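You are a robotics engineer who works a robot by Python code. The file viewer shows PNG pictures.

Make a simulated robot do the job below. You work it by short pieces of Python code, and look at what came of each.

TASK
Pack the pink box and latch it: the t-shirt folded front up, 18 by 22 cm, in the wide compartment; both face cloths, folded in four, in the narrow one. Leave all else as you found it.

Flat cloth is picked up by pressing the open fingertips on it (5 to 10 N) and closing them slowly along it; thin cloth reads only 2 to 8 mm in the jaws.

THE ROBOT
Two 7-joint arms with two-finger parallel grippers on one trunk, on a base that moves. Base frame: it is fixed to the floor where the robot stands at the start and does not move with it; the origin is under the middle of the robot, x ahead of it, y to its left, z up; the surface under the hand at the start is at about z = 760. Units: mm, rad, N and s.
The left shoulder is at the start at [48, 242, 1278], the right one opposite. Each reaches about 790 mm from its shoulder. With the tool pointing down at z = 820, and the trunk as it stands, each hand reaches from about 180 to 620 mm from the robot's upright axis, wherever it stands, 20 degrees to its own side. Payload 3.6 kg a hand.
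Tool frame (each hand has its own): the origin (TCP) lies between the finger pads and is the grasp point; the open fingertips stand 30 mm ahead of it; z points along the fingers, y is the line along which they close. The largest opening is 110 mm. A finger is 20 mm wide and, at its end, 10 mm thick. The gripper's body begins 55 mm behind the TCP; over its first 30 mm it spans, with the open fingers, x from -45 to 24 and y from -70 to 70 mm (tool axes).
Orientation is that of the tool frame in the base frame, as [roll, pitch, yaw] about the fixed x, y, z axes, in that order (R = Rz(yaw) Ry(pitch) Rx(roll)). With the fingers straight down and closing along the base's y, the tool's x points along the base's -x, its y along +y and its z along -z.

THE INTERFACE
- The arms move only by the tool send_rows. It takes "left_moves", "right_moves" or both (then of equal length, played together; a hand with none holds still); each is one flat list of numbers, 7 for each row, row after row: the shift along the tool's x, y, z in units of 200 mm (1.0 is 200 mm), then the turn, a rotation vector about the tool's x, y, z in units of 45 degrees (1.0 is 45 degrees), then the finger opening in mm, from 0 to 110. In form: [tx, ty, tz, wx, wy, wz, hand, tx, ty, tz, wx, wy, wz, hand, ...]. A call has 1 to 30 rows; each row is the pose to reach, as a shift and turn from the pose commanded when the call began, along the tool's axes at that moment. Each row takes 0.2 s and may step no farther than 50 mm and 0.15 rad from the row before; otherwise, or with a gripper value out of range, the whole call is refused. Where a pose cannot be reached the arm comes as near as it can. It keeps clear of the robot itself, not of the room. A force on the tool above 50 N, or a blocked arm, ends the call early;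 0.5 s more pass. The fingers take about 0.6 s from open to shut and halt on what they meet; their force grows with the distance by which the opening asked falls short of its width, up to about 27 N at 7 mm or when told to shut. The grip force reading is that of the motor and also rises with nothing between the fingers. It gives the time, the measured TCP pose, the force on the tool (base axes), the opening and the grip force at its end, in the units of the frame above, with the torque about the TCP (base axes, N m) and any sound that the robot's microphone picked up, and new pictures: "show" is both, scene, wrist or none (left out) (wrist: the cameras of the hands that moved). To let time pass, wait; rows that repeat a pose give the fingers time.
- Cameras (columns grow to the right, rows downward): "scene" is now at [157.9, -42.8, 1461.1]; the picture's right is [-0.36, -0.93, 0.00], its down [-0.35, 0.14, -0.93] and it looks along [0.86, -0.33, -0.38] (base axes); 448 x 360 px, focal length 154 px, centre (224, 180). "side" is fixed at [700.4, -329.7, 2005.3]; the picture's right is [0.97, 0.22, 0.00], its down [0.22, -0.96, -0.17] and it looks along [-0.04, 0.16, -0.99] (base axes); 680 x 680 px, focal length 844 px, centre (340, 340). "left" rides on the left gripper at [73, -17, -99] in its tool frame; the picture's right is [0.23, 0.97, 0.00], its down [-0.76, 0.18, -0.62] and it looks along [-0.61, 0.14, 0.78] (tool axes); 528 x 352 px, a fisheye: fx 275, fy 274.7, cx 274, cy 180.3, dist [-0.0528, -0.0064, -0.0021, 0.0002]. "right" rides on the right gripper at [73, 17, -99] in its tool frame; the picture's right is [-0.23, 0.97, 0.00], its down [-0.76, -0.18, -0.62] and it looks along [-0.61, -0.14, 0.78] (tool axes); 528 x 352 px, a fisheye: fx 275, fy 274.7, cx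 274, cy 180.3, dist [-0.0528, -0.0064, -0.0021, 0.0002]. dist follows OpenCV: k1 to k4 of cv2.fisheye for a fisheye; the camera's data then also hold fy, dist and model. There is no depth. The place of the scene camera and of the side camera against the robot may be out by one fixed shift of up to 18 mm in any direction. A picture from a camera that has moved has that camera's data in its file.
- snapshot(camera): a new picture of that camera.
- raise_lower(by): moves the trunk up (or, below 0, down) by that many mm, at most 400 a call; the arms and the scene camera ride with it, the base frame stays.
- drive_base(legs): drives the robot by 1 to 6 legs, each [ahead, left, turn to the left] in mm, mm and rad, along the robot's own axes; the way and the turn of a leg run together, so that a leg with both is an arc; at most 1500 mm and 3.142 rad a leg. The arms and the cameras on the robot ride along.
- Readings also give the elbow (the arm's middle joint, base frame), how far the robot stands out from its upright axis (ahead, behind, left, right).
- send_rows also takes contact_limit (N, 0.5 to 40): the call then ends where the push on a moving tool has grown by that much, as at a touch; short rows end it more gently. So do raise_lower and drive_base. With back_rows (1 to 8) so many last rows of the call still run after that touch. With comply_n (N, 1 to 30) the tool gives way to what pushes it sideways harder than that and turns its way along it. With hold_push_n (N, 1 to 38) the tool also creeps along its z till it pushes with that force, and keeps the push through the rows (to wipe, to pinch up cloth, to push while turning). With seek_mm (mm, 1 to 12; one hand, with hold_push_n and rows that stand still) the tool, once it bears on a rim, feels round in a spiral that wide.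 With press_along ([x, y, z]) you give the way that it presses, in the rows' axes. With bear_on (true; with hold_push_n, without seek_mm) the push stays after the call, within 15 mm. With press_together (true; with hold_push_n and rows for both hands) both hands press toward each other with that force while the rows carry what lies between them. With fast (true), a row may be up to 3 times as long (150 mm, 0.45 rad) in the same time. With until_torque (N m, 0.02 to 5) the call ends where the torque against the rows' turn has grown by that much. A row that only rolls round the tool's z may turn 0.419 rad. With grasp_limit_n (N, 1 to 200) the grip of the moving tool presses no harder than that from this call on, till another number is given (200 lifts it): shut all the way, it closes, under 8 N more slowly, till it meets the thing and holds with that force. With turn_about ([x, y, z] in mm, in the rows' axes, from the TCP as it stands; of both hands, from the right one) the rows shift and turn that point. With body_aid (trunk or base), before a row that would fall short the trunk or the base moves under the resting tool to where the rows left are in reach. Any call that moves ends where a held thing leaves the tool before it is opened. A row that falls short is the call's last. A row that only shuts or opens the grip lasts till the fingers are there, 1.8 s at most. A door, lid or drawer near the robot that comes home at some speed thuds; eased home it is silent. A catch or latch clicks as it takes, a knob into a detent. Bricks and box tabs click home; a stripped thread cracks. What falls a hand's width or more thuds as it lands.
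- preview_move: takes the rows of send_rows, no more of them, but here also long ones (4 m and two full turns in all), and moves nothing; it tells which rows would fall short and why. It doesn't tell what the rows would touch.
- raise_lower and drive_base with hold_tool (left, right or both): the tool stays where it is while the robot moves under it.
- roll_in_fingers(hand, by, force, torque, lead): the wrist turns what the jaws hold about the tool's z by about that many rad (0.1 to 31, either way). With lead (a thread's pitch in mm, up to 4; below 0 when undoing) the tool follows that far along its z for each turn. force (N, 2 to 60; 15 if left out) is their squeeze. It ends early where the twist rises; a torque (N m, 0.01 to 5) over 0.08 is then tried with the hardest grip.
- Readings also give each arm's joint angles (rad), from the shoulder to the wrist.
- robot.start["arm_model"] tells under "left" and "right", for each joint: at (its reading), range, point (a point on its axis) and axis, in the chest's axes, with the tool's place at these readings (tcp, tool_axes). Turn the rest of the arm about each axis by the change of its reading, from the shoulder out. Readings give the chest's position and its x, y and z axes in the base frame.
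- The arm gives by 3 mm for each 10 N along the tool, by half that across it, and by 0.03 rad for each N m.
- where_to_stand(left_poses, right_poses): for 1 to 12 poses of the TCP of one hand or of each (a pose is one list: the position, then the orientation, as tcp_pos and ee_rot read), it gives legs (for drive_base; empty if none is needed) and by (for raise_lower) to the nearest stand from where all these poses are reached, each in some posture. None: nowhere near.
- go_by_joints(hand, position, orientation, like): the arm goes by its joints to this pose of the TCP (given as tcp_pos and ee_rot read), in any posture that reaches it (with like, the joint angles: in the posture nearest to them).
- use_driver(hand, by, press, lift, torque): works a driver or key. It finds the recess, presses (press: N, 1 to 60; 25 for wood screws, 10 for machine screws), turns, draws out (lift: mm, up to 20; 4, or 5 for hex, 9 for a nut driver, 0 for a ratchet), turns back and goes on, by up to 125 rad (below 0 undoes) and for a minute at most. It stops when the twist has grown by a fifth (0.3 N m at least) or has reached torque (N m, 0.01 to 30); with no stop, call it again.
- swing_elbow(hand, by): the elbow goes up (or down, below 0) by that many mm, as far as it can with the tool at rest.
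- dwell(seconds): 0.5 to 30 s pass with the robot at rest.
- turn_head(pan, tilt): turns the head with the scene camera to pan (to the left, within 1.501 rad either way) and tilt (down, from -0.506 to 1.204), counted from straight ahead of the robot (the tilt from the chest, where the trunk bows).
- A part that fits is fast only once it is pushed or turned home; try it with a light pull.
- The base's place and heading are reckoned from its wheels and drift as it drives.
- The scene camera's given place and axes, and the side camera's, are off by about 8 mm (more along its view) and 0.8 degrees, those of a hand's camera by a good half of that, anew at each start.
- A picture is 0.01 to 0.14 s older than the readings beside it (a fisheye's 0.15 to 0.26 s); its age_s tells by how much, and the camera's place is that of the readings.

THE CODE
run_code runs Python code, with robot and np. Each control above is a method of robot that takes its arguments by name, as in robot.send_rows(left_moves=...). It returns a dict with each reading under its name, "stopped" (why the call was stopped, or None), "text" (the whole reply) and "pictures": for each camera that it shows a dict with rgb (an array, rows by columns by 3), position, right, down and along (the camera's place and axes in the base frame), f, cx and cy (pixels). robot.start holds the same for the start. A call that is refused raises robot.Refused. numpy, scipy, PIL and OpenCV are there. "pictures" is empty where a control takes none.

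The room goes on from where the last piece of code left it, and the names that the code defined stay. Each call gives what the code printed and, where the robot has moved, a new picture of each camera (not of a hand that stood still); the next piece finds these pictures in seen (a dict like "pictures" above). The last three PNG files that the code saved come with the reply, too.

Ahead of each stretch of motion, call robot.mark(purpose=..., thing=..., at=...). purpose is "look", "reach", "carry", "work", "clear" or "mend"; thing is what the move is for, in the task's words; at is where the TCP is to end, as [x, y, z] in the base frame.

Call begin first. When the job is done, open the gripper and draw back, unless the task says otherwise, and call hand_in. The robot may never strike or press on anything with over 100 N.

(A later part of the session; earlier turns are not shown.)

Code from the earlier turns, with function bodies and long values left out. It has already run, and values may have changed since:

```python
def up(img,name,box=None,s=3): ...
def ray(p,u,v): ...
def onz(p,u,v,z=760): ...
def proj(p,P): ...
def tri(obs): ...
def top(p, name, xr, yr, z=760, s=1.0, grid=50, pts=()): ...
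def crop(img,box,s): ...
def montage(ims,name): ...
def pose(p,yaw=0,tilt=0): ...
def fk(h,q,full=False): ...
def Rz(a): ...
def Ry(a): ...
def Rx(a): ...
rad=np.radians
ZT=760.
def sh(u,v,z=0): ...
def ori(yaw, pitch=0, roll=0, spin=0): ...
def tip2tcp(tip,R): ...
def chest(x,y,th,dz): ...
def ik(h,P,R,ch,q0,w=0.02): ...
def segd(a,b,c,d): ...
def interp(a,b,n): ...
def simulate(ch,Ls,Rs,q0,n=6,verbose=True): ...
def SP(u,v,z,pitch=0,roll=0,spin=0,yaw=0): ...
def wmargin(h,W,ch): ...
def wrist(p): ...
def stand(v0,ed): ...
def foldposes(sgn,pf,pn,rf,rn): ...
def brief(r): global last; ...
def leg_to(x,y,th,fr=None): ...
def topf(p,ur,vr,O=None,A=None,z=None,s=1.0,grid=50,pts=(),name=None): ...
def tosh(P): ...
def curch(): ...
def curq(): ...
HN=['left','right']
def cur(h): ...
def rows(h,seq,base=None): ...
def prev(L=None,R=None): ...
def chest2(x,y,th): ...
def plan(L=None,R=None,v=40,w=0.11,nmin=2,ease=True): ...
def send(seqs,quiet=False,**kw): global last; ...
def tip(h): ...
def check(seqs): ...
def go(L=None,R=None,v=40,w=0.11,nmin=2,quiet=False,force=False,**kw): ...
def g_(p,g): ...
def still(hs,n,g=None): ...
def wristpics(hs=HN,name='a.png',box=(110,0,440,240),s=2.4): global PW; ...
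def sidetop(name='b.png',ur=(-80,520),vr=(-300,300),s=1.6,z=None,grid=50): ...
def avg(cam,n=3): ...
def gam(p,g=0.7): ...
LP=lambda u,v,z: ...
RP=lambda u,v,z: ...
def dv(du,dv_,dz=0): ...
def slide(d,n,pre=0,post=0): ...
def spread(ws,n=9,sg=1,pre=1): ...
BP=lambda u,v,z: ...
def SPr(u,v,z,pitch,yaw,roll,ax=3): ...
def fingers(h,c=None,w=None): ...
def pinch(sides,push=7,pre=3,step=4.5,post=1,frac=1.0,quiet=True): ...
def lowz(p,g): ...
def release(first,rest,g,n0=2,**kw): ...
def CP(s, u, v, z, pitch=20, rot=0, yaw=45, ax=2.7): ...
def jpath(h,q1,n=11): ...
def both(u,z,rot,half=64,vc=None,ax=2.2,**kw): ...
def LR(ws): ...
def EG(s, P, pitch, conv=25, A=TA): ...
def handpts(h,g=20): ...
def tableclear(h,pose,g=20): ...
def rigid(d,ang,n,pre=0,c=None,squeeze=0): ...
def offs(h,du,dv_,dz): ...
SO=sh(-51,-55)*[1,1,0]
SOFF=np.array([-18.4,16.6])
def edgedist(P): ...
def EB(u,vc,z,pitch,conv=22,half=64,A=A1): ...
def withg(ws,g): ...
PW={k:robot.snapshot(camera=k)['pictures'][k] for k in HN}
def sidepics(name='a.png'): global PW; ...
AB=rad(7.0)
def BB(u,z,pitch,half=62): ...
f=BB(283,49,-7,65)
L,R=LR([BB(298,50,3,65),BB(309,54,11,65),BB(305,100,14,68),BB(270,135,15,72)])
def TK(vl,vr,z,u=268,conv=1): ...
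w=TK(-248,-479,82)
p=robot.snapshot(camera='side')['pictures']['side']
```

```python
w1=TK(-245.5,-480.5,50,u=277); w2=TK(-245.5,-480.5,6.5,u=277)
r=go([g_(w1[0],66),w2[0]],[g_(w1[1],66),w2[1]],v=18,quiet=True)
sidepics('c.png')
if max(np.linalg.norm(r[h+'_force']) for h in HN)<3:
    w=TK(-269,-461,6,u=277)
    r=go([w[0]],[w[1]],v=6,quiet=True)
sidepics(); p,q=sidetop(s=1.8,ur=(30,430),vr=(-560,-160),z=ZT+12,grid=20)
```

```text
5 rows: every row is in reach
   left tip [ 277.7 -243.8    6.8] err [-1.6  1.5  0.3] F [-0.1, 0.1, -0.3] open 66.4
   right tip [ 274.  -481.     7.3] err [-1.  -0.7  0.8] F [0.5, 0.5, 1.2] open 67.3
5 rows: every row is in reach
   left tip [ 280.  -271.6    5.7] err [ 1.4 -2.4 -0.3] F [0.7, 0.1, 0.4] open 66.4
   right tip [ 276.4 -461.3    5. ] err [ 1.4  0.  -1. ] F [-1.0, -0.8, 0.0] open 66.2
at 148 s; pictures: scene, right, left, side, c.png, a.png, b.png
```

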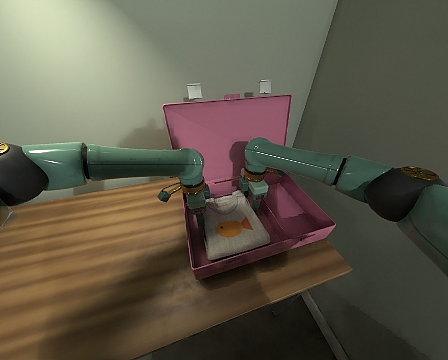

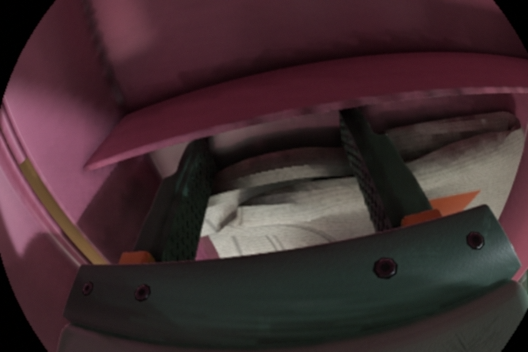

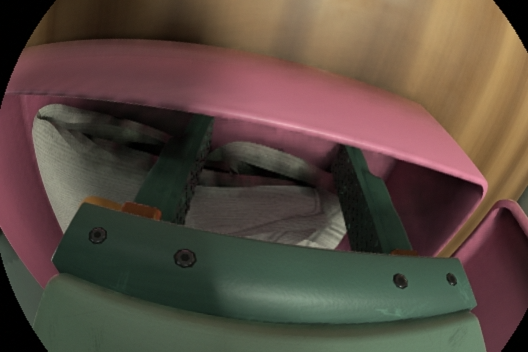

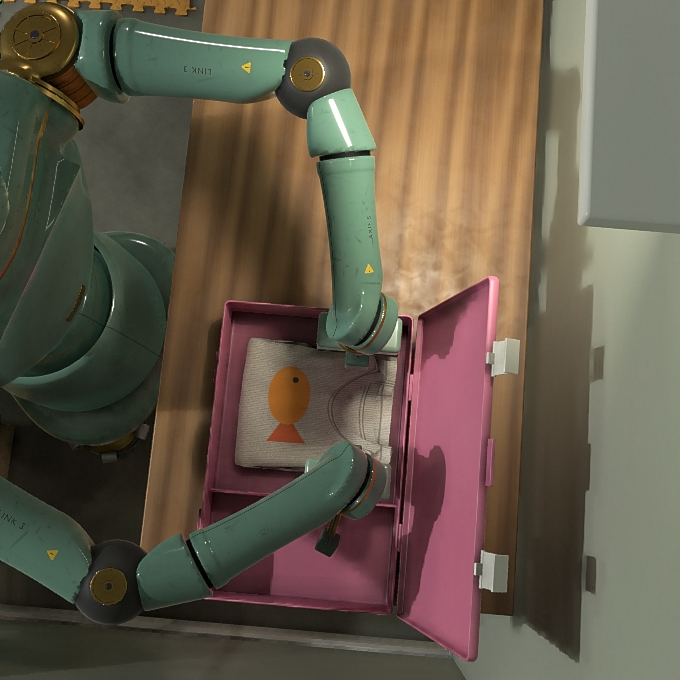

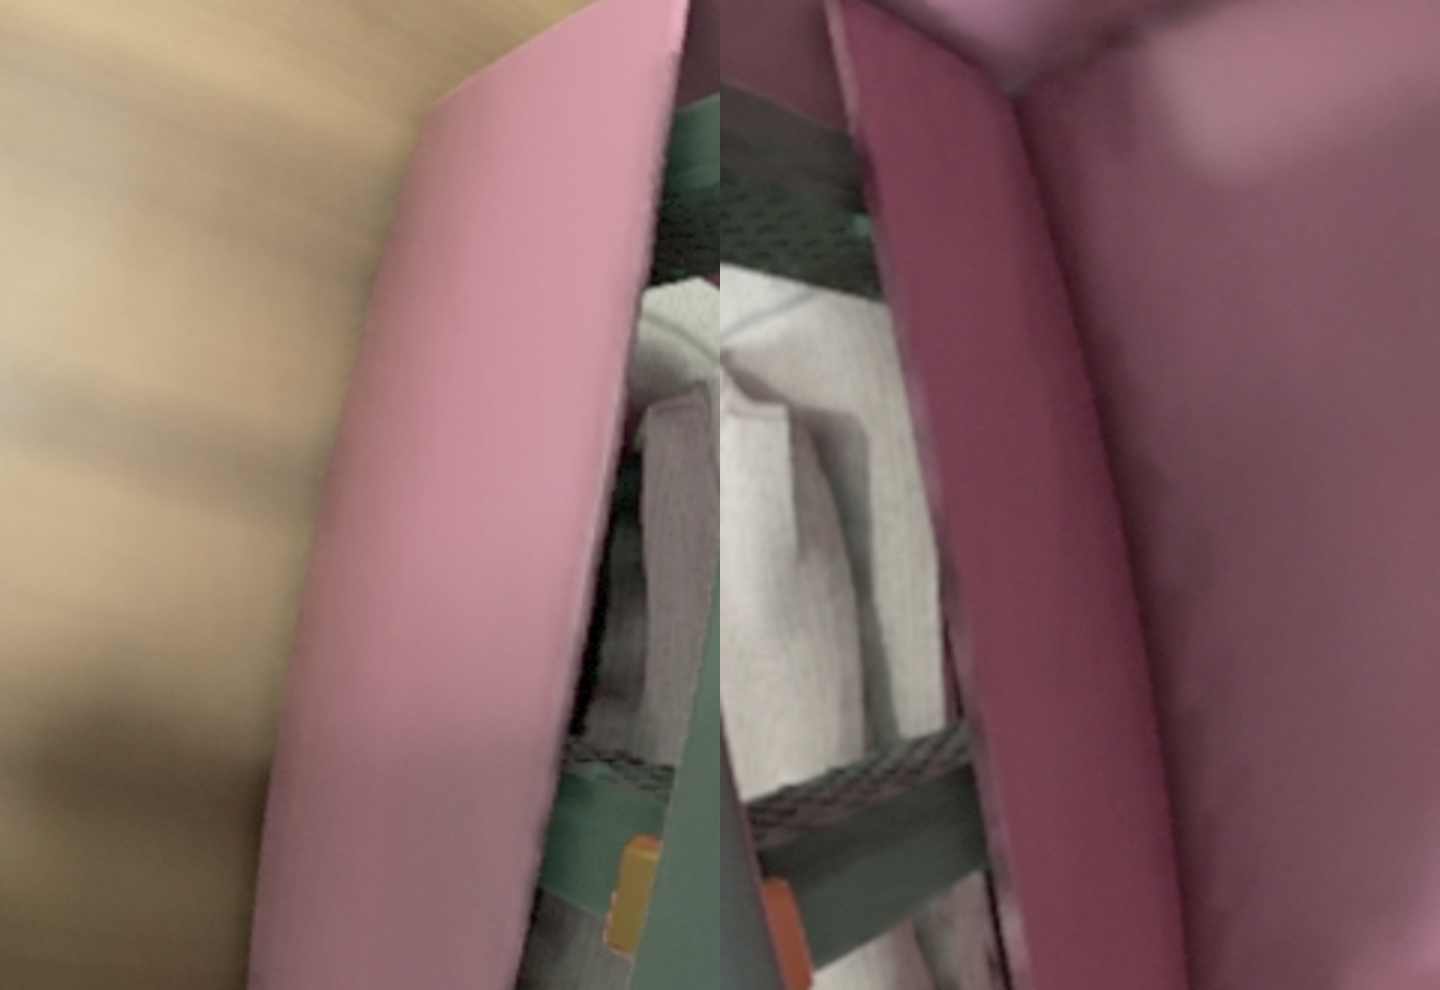

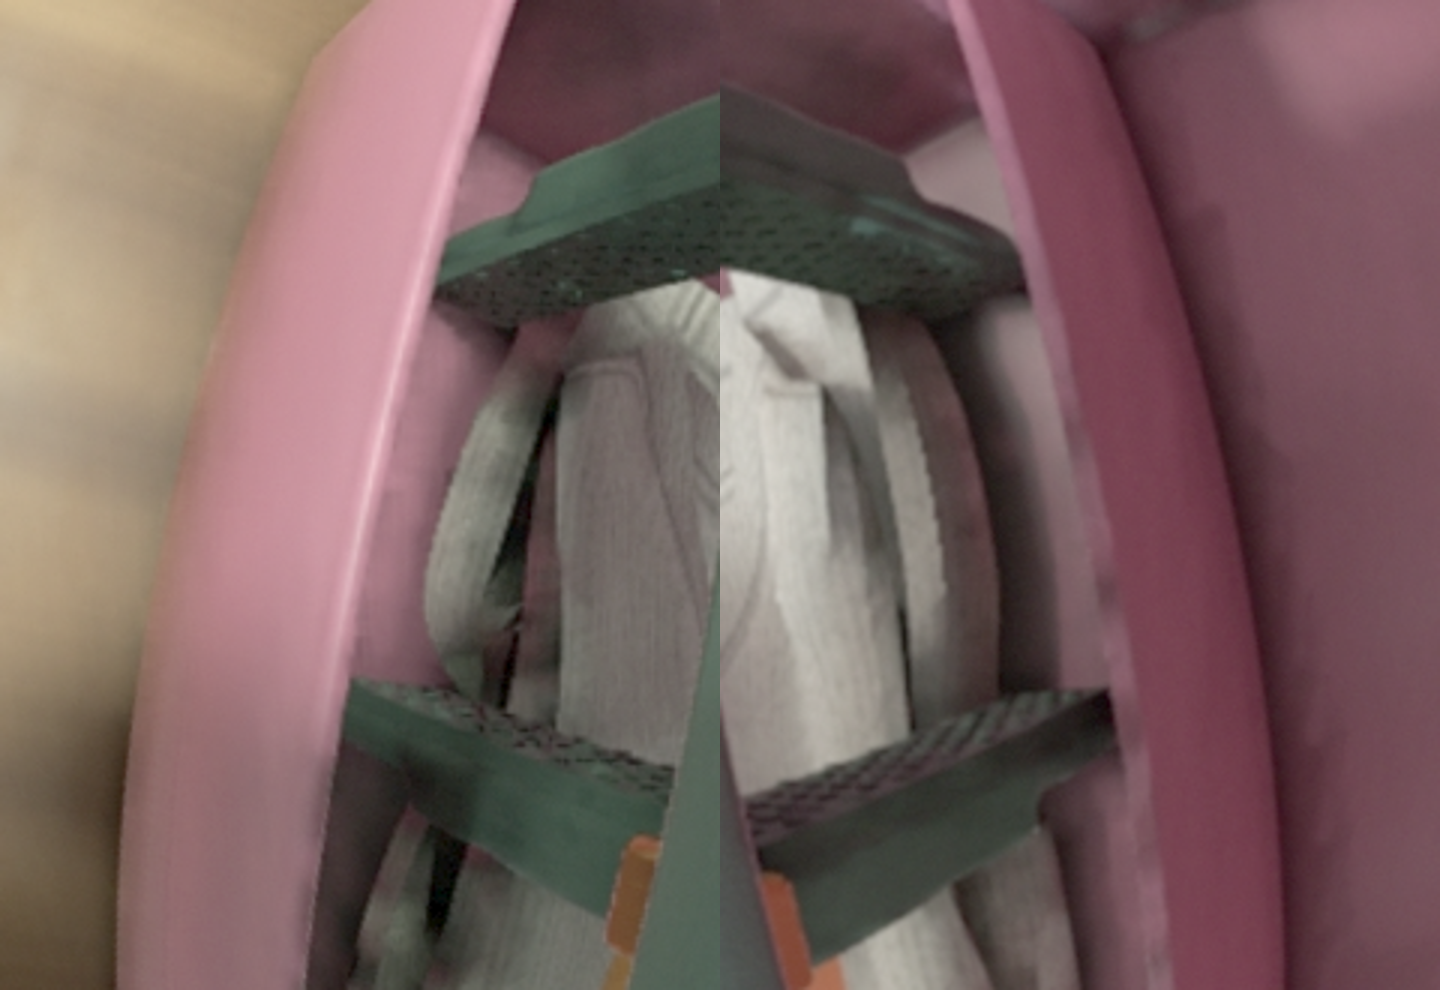

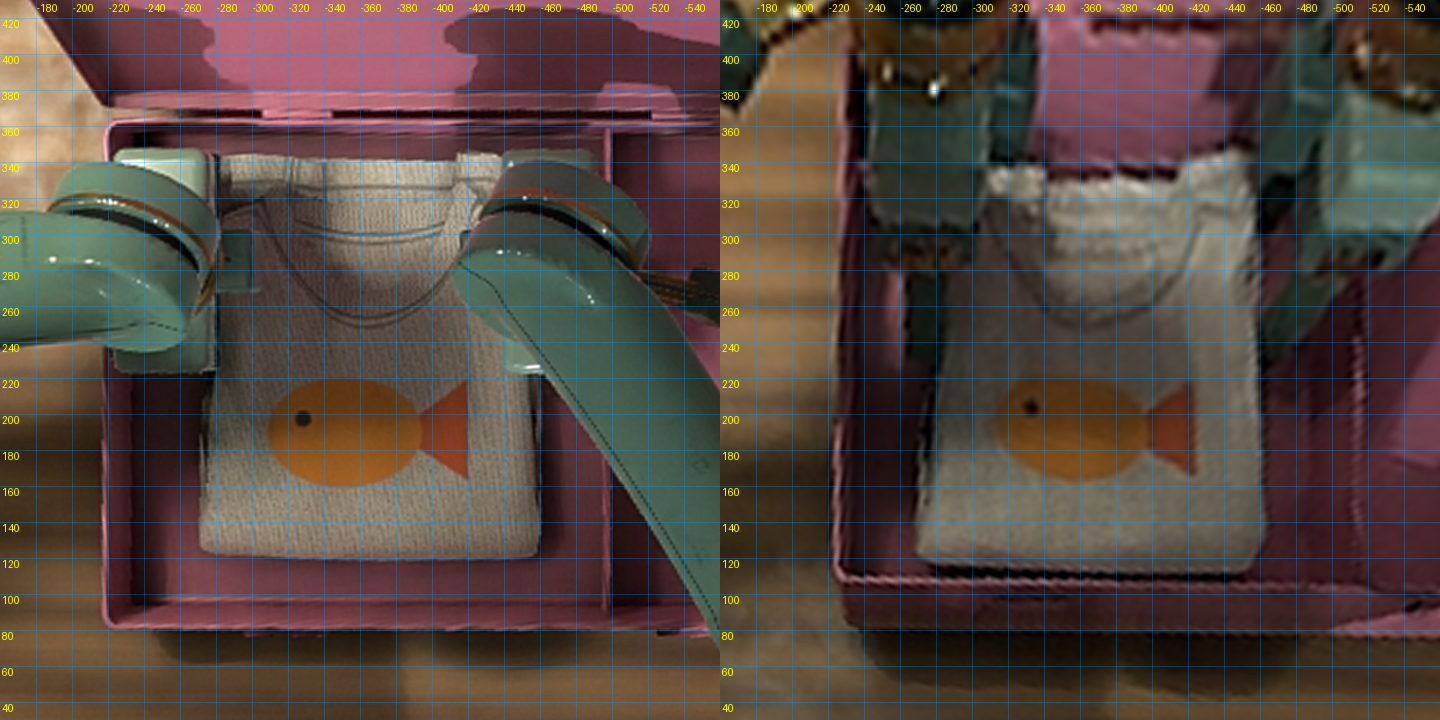

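```python
robot.mark(purpose="clear",thing="t-shirt",at=list(map(float,TK(-246,-480,35,u=277)[0][0])))
r=go(*LR([TK(-254,-474,9,u=277),TK(-246,-480,35,u=277)]),v=12,quiet=True)
sidepics(); p,q=sidetop(s=1.8,ur=(30,430),vr=(-560,-160),z=ZT+12,grid=20)
montage([topf(gam(PW['left']),(110,380),(-360,-200),s=3,grid=10,z=ZT+11,pts=fingers('left')),topf(gam(PW['right']),(110,380),(-530,-370),s=3,grid=10,z=ZT+11,pts=fingers('right'))],'c.png')
```

```text
5 rows: every row is in reach
   left tip [ 277.6 -245.4   33.9] err [-1.4  0.4 -1.1] F [-0.1, 1.1, -0.4] open 66.4
   right tip [ 273.2 -479.9   34.3] err [-1.8 -0.1 -0.7] F [0.7, -0.1, 0.3] open 66.2
at 150 s; pictures: scene, right, left, side, a.png, b.png, c.png
```

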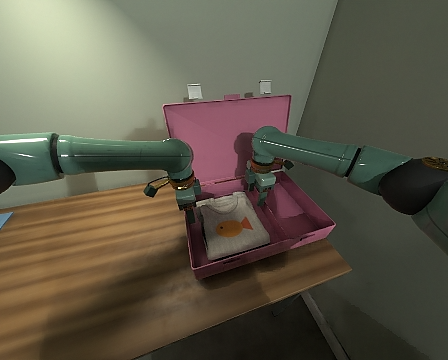

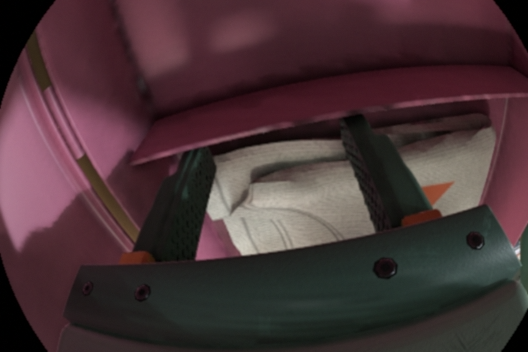

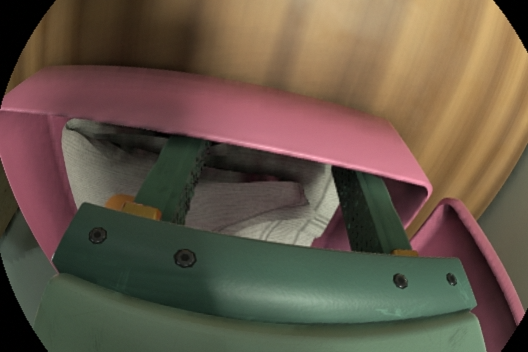

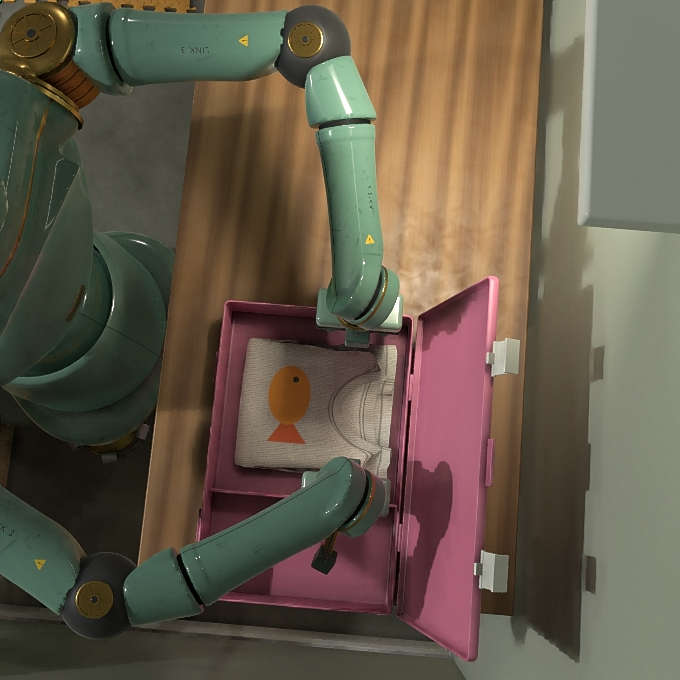

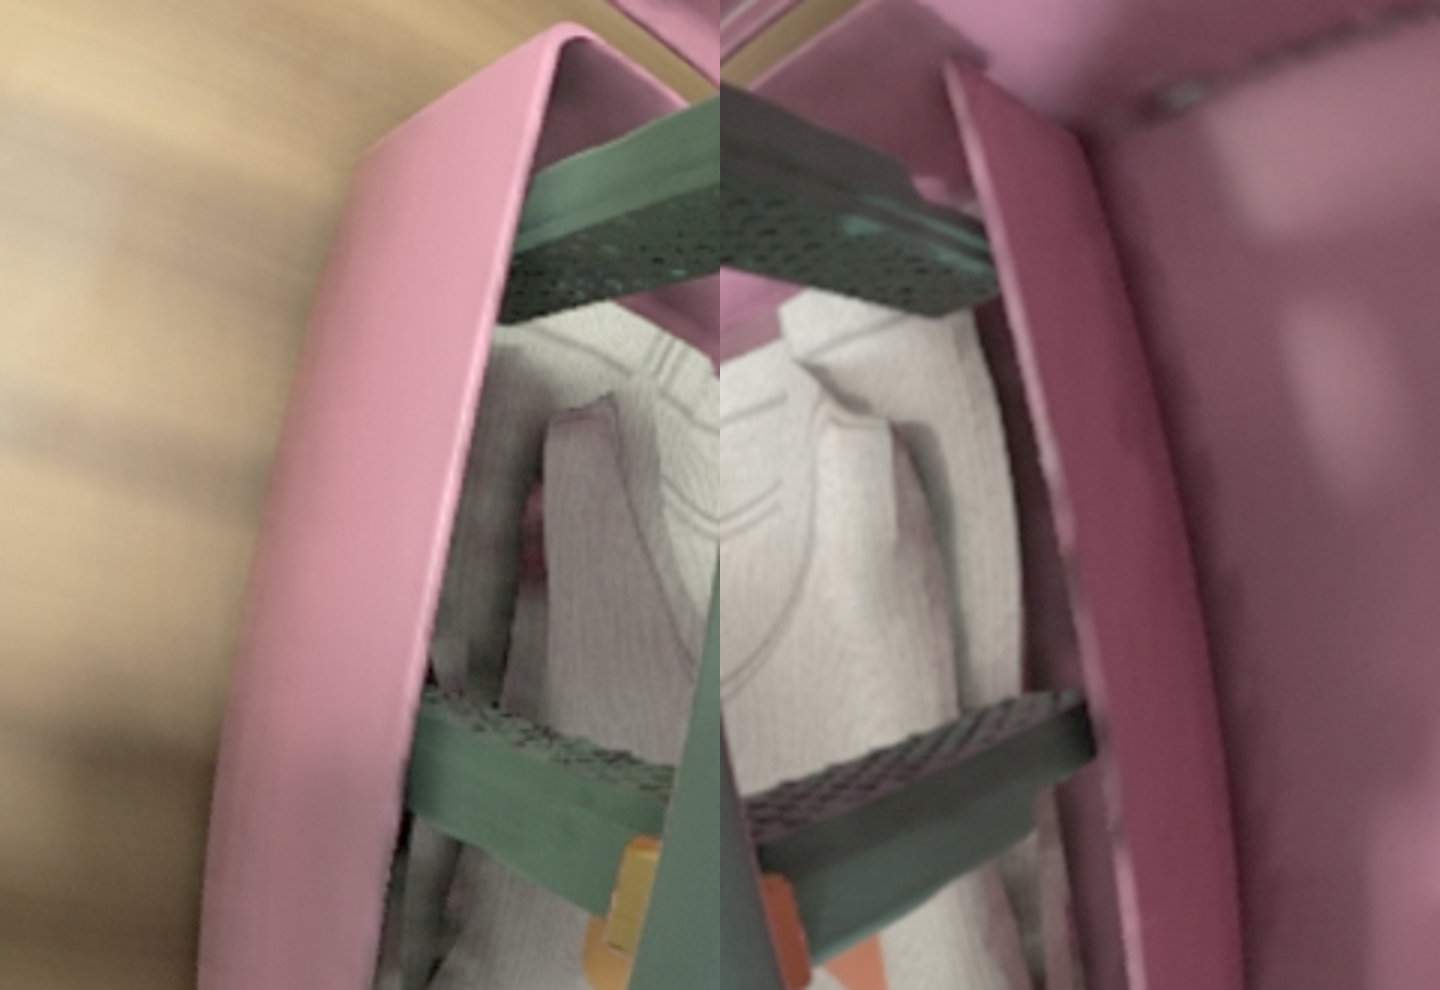

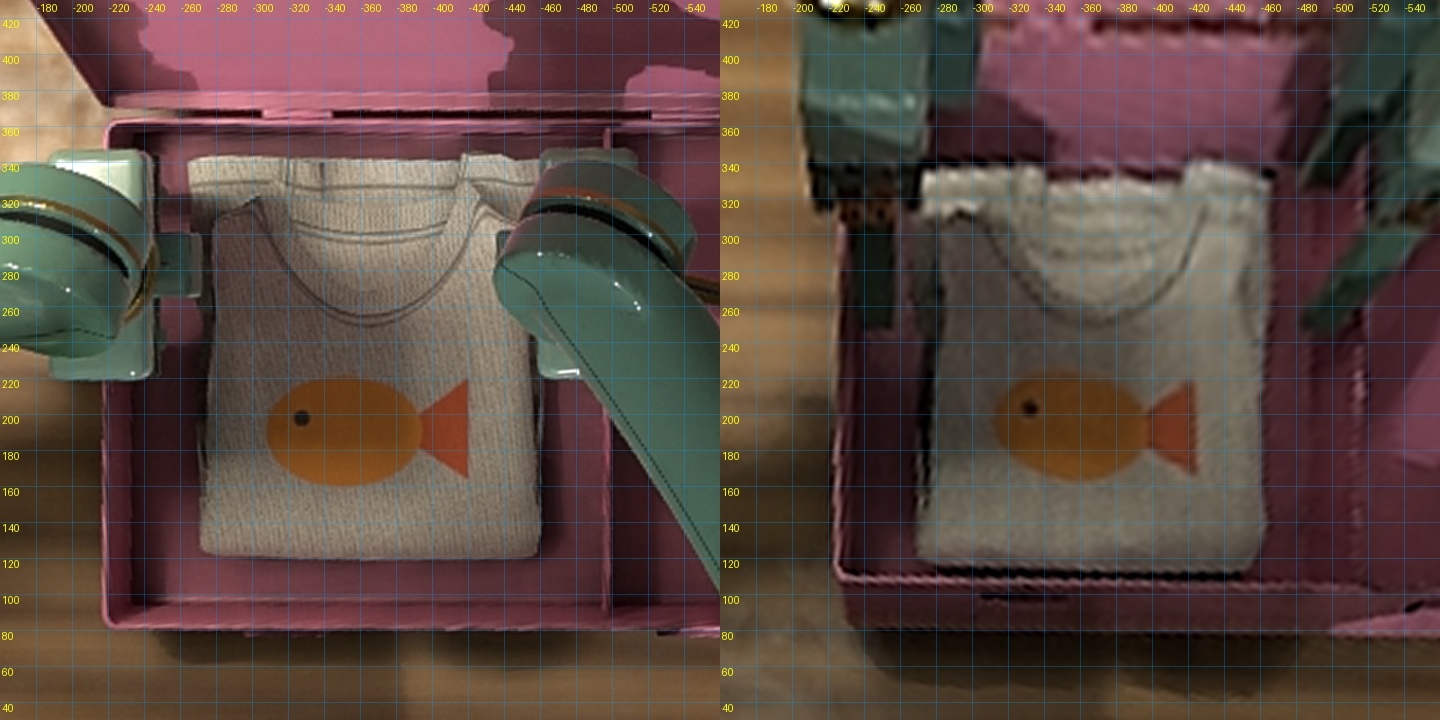

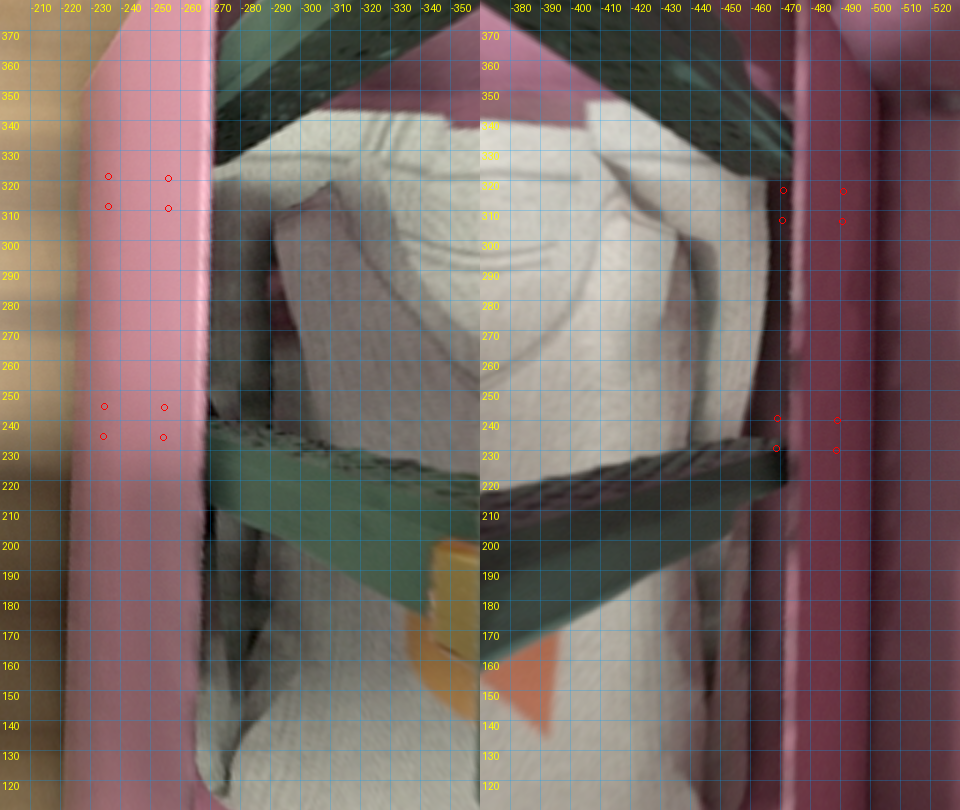

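```python
def TK2(vl,vr,z,u=333,pitch=19,conv=0): return EG(1,sh(u+1,vl,z),pitch,conv,AB),EG(-1,sh(u-2,vr,z),pitch,conv,AB)
def lidclear(h,pose,g=0):
    P=pose[0]+handpts(h,g)@pose[1].T; Q=np.array([tosh(x) for x in P]); 
    return np.where(Q[:,2]>69,366+(Q[:,2]-72)*0.22-Q[:,0],351-Q[:,0]).min().round(1)
w=TK2(-279,-452,10); print(lidclear('left',w[0]),lidclear('right',w[1]))
robot.mark(purpose="work",thing="t-shirt",at=list(map(float,TK2(-295,-434,10)[0][0])))
L,R=LR([TK2(-262,-467,52,u=290,pitch=5),TK2(-279,-452,42,u=324,pitch=16),TK2(-279,-452,12)])
r=go([g_(L[0],30),g_(L[1],0),L[2]],[g_(R[0],30),g_(R[1],0),R[2]],v=15,quiet=True)
r=send(still(HN,5),hold_push_n=4,quiet=True)
sidepics()
```

```text
5.5 8.5
7 rows: every row is in reach
   left tip [ 334.7 -278.6   13. ] err [0.6 0.5 0.9] F [-0.9, -0.3, 0.1] open 0.0
   right tip [ 331.9 -452.1   12.3] err [ 0.9 -0.1  0.2] F [-1.0, 0.6, -0.1] open 0.0
   left tip [ 336.  -279.7   10.7] err [ 1.4 -1.  -2.3] F [-0.3, -0.2, 3.2] open 0.0
   right tip [ 331.5 -450.8   12. ] err [-0.6  1.2 -0.3] F [-1.2, -0.1, 3.8] open 0.0
at 153 s; pictures: scene, right, left, side, a.png
```

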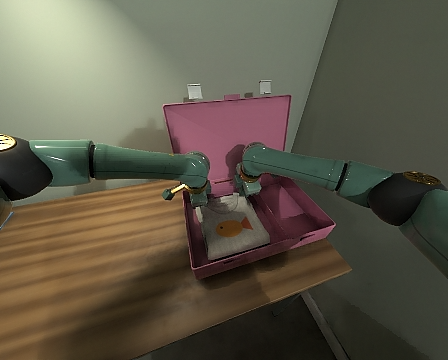

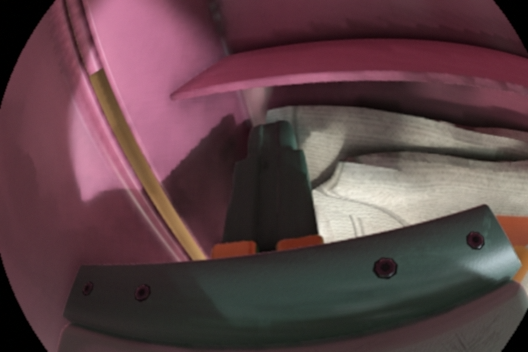

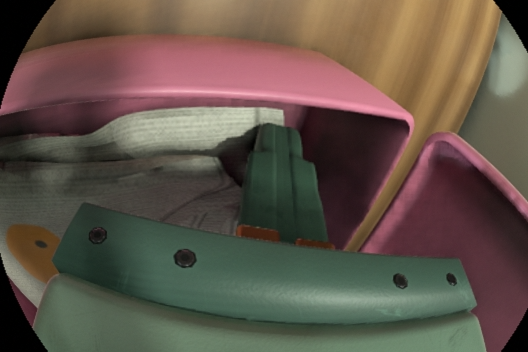

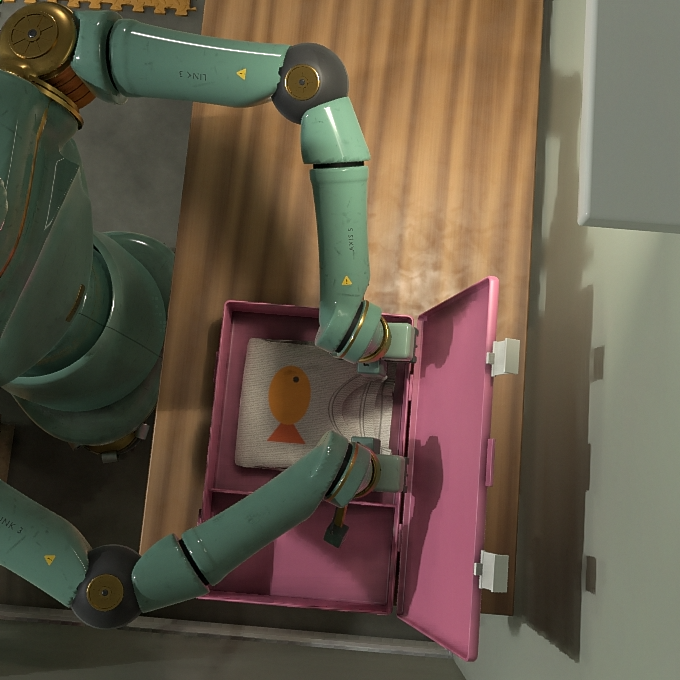

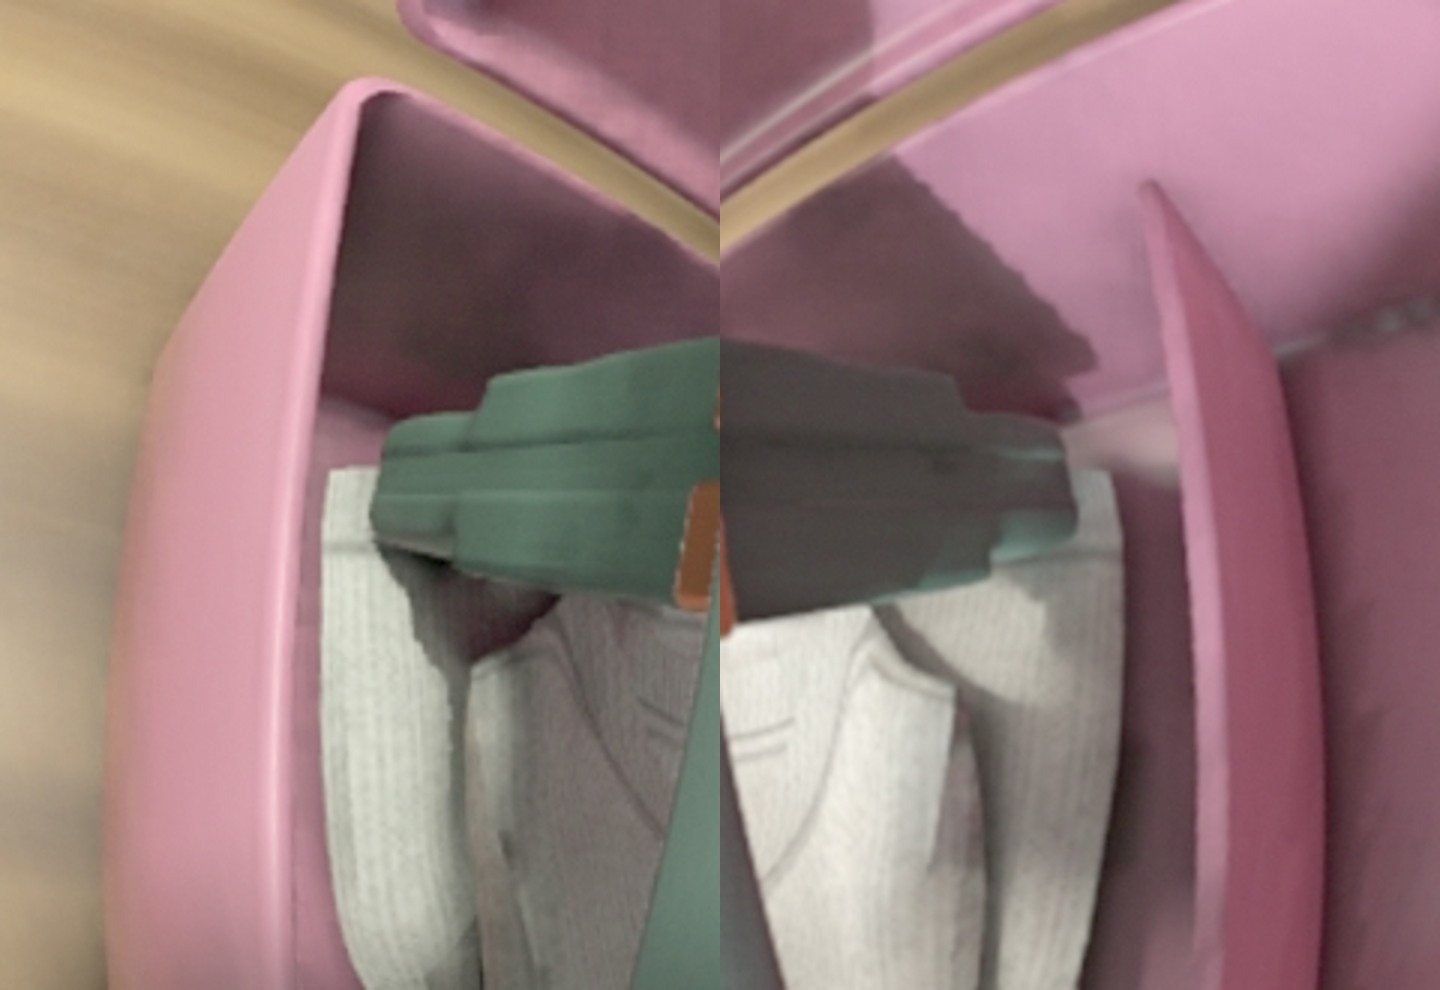

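```python
s=slide({'left':dv(-2,-20),'right':dv(-1,20)},5,post=2)
if check(s):
    r=send(s,hold_push_n=4.5,quiet=True)
    sidepics('c.png')
    robot.mark(purpose="clear",thing="t-shirt",at=list(map(float,TK2(-285,-445,60,u=315)[0][0])))
    r=go([offs('left',-2,0,18),TK2(-285,-445,60,u=315,conv=10)[0]],[offs('right',-2,0,18),TK2(-285,-445,60,u=315,conv=10)[1]],v=14,quiet=True)
    sidepics(); p,q=sidetop(s=1.8,ur=(30,430),vr=(-560,-160),z=ZT+12,grid=20)
```

```text
7 rows: every row is in reach
   left tip [ 334.  -297.    11.6] err [-0.4  2.8  0.9] F [-0.1, 1.4, 4.4] open 0.0
   right tip [ 331.4 -430.8   10.7] err [ 0.8  0.1 -1.3] F [-0.9, -1.0, 5.4] open 0.0
5 rows: every row is in reach
   left tip [ 315.9 -286.6   56.8] err [ 0.2 -1.6 -3.1] F [0.8, -0.2, 0.4] open 0.0
   right tip [ 312.8 -445.5   57.7] err [-0.  -0.4 -2.2] F [0.2, -0.3, 0.9] open 0.0
at 156 s; pictures: scene, right, left, side, c.png, a.png, b.png
```

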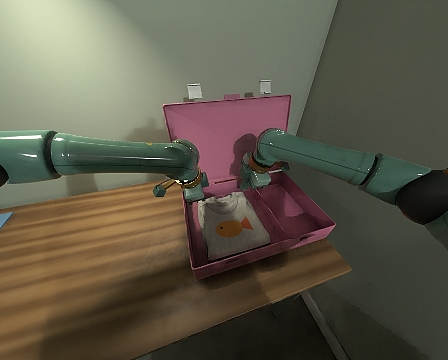

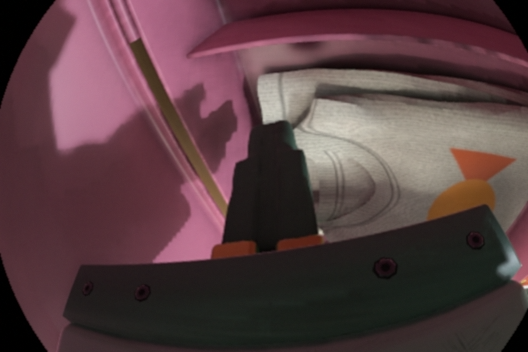

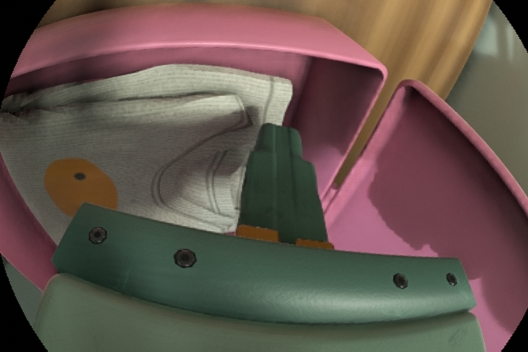

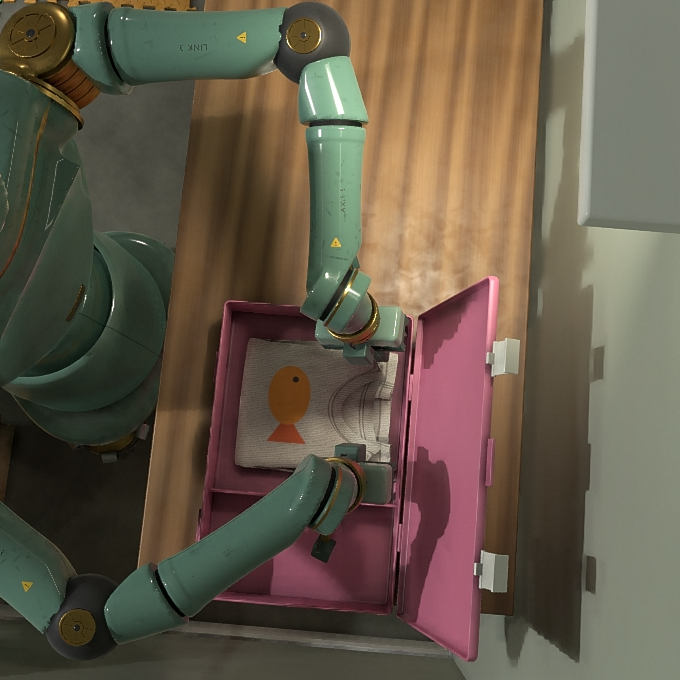

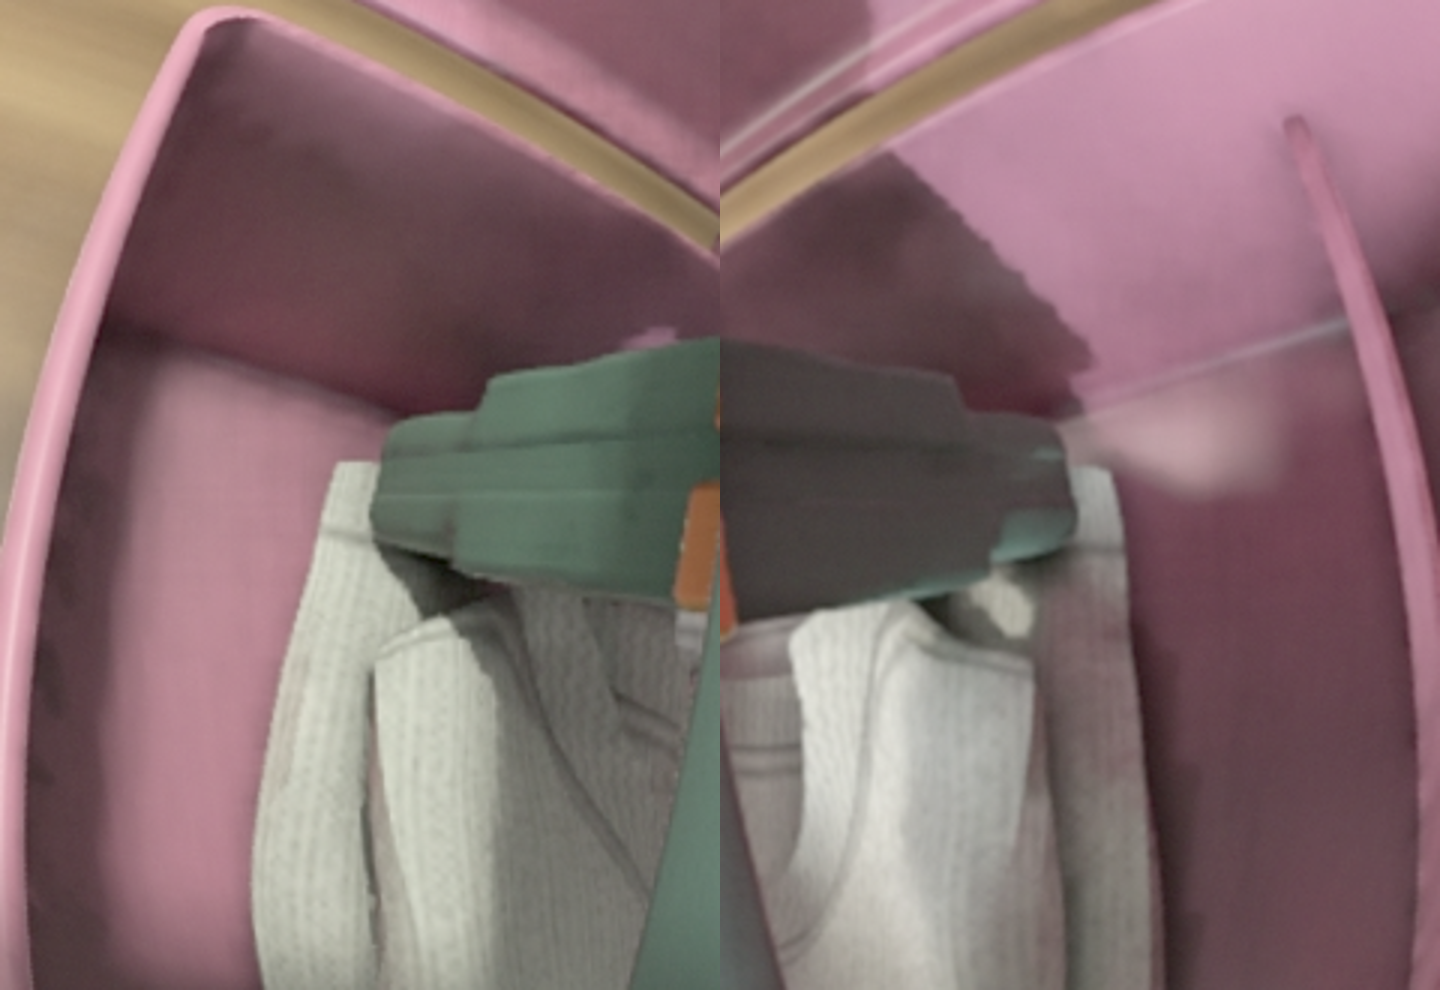

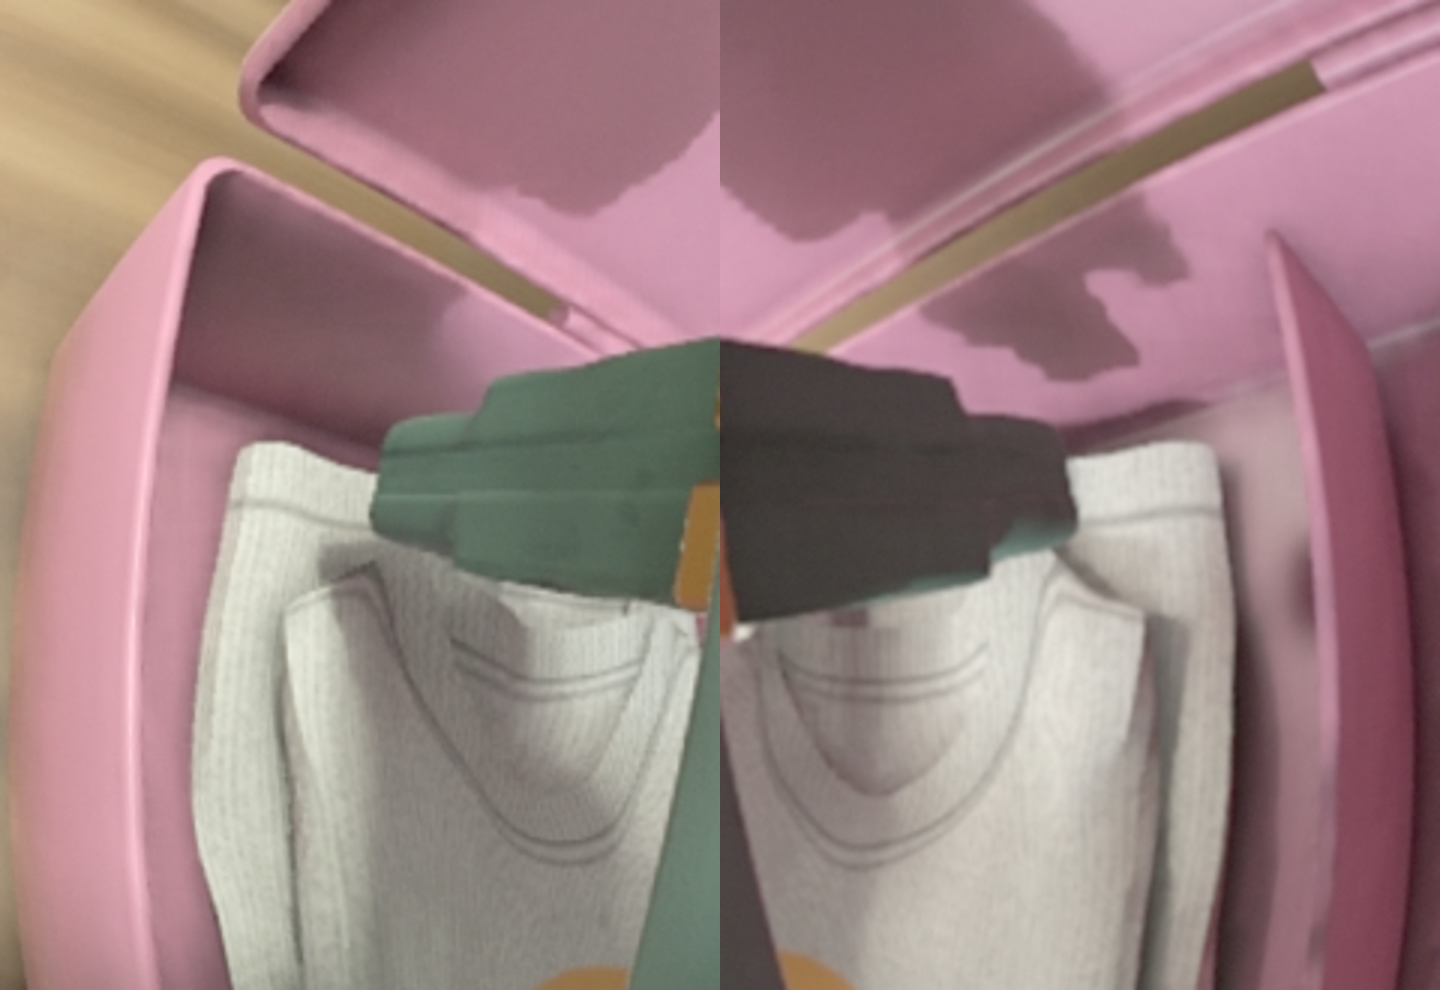

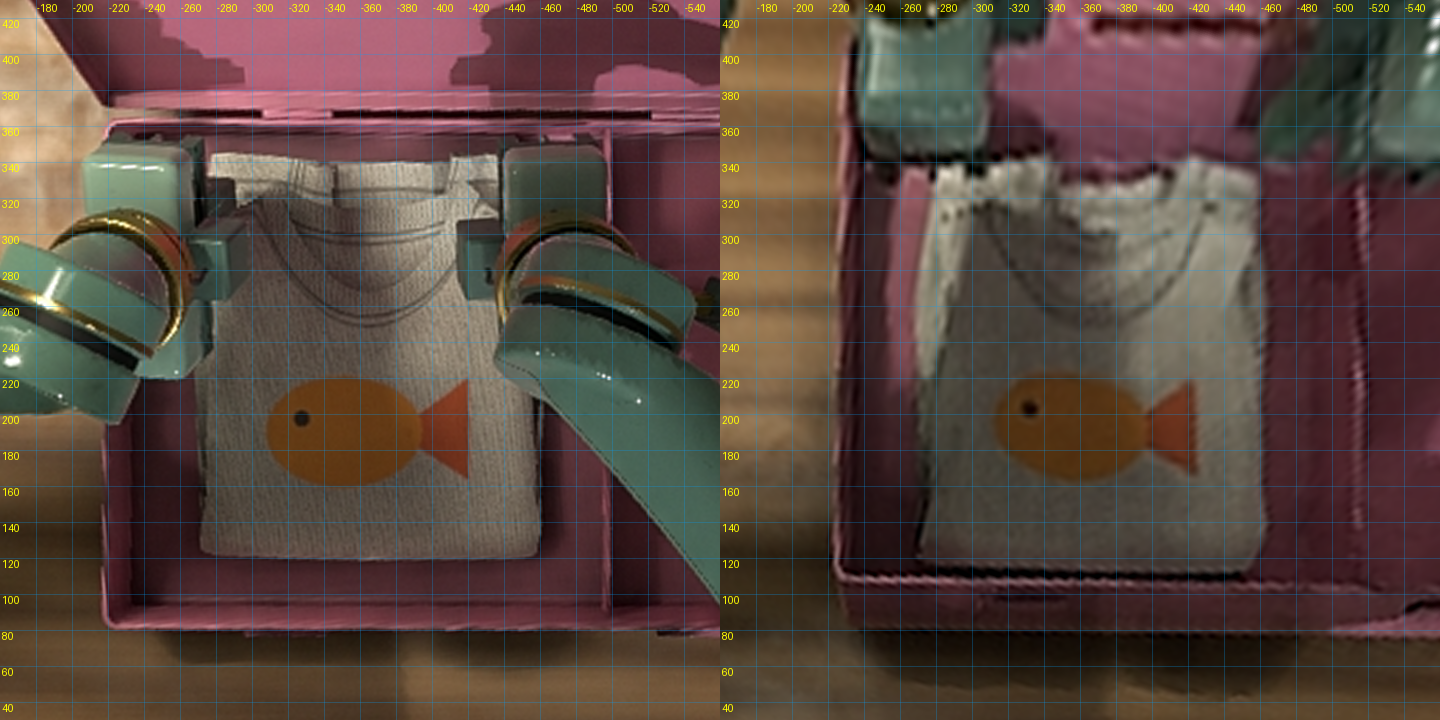

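```python
robot.mark(purpose="reach",thing="face cloth",at=list(map(float,sh(137,403,32))))
r=go([g_(EG(1,sh(290,-275,105),12,8,AB),20),g_(EG(1,sh(235,-215,125),0,5,AB-rad(16)),70)],[g_(EG(-1,sh(288,-445,105),15,12,AB),14),g_(SP(240,-445,125,18,yaw=55),27)],v=35,w=0.13,quiet=True)
b=sh(-440,130)
r=brief(robot.drive_base(legs=[leg_to(b[0],b[1],AB)]))
print(tosh(tip('left')),tosh(tip('right')))
p,q=sidetop(s=2.5,ur=(80,380),vr=(-520,-210),z=ZT+12,grid=20,name='a.png')
topf(q,(-50,560),(0,680),s=1.8,grid=50,name='b.png')
```

```text
8 rows: every row is in reach
   left tip [ 235.8 -215.9  125.7] err [ 0.9 -1.   0.7] F [0.4, -0.2, 0.8] open 69.8
   right tip [ 240.1 -446.1  126.6] err [ 0.2 -1.2  1.6] F [0.2, 0.1, 0.9] open 27.2
t 160.6 stopped None
 l pos [423.5, 341.1, 915.5] rot [3.14, 0.081, 1.704] F [0.4, -0.9, -0.4] open 69.8 gf 0.0 q [ 2.18  0.62 -1.83  1.83  2.33 -1.64  0.09] elb [ 253.  589. 1135.]
 r pos [523.7, 123.1, 915.1] rot [3.139, 0.317, -1.75] F [-0.5, 1.0, -0.2] open 27.2 gf 0.0 q [ 1.96  0.56 -1.58  1.58  2.19 -1.55  0.2 ] elb [ 366. -183. 1084.]
 base [-75.7, 148.2, 0.122] chest [26.3, 161.0, 1058.8] out [647.0, 325.0, 468.0, 448.0]
[ 79.006 243.857 125.598] [149.953  25.117 126.595]
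at 161 s; pictures: scene, right, left, side, a.png, b.png
```

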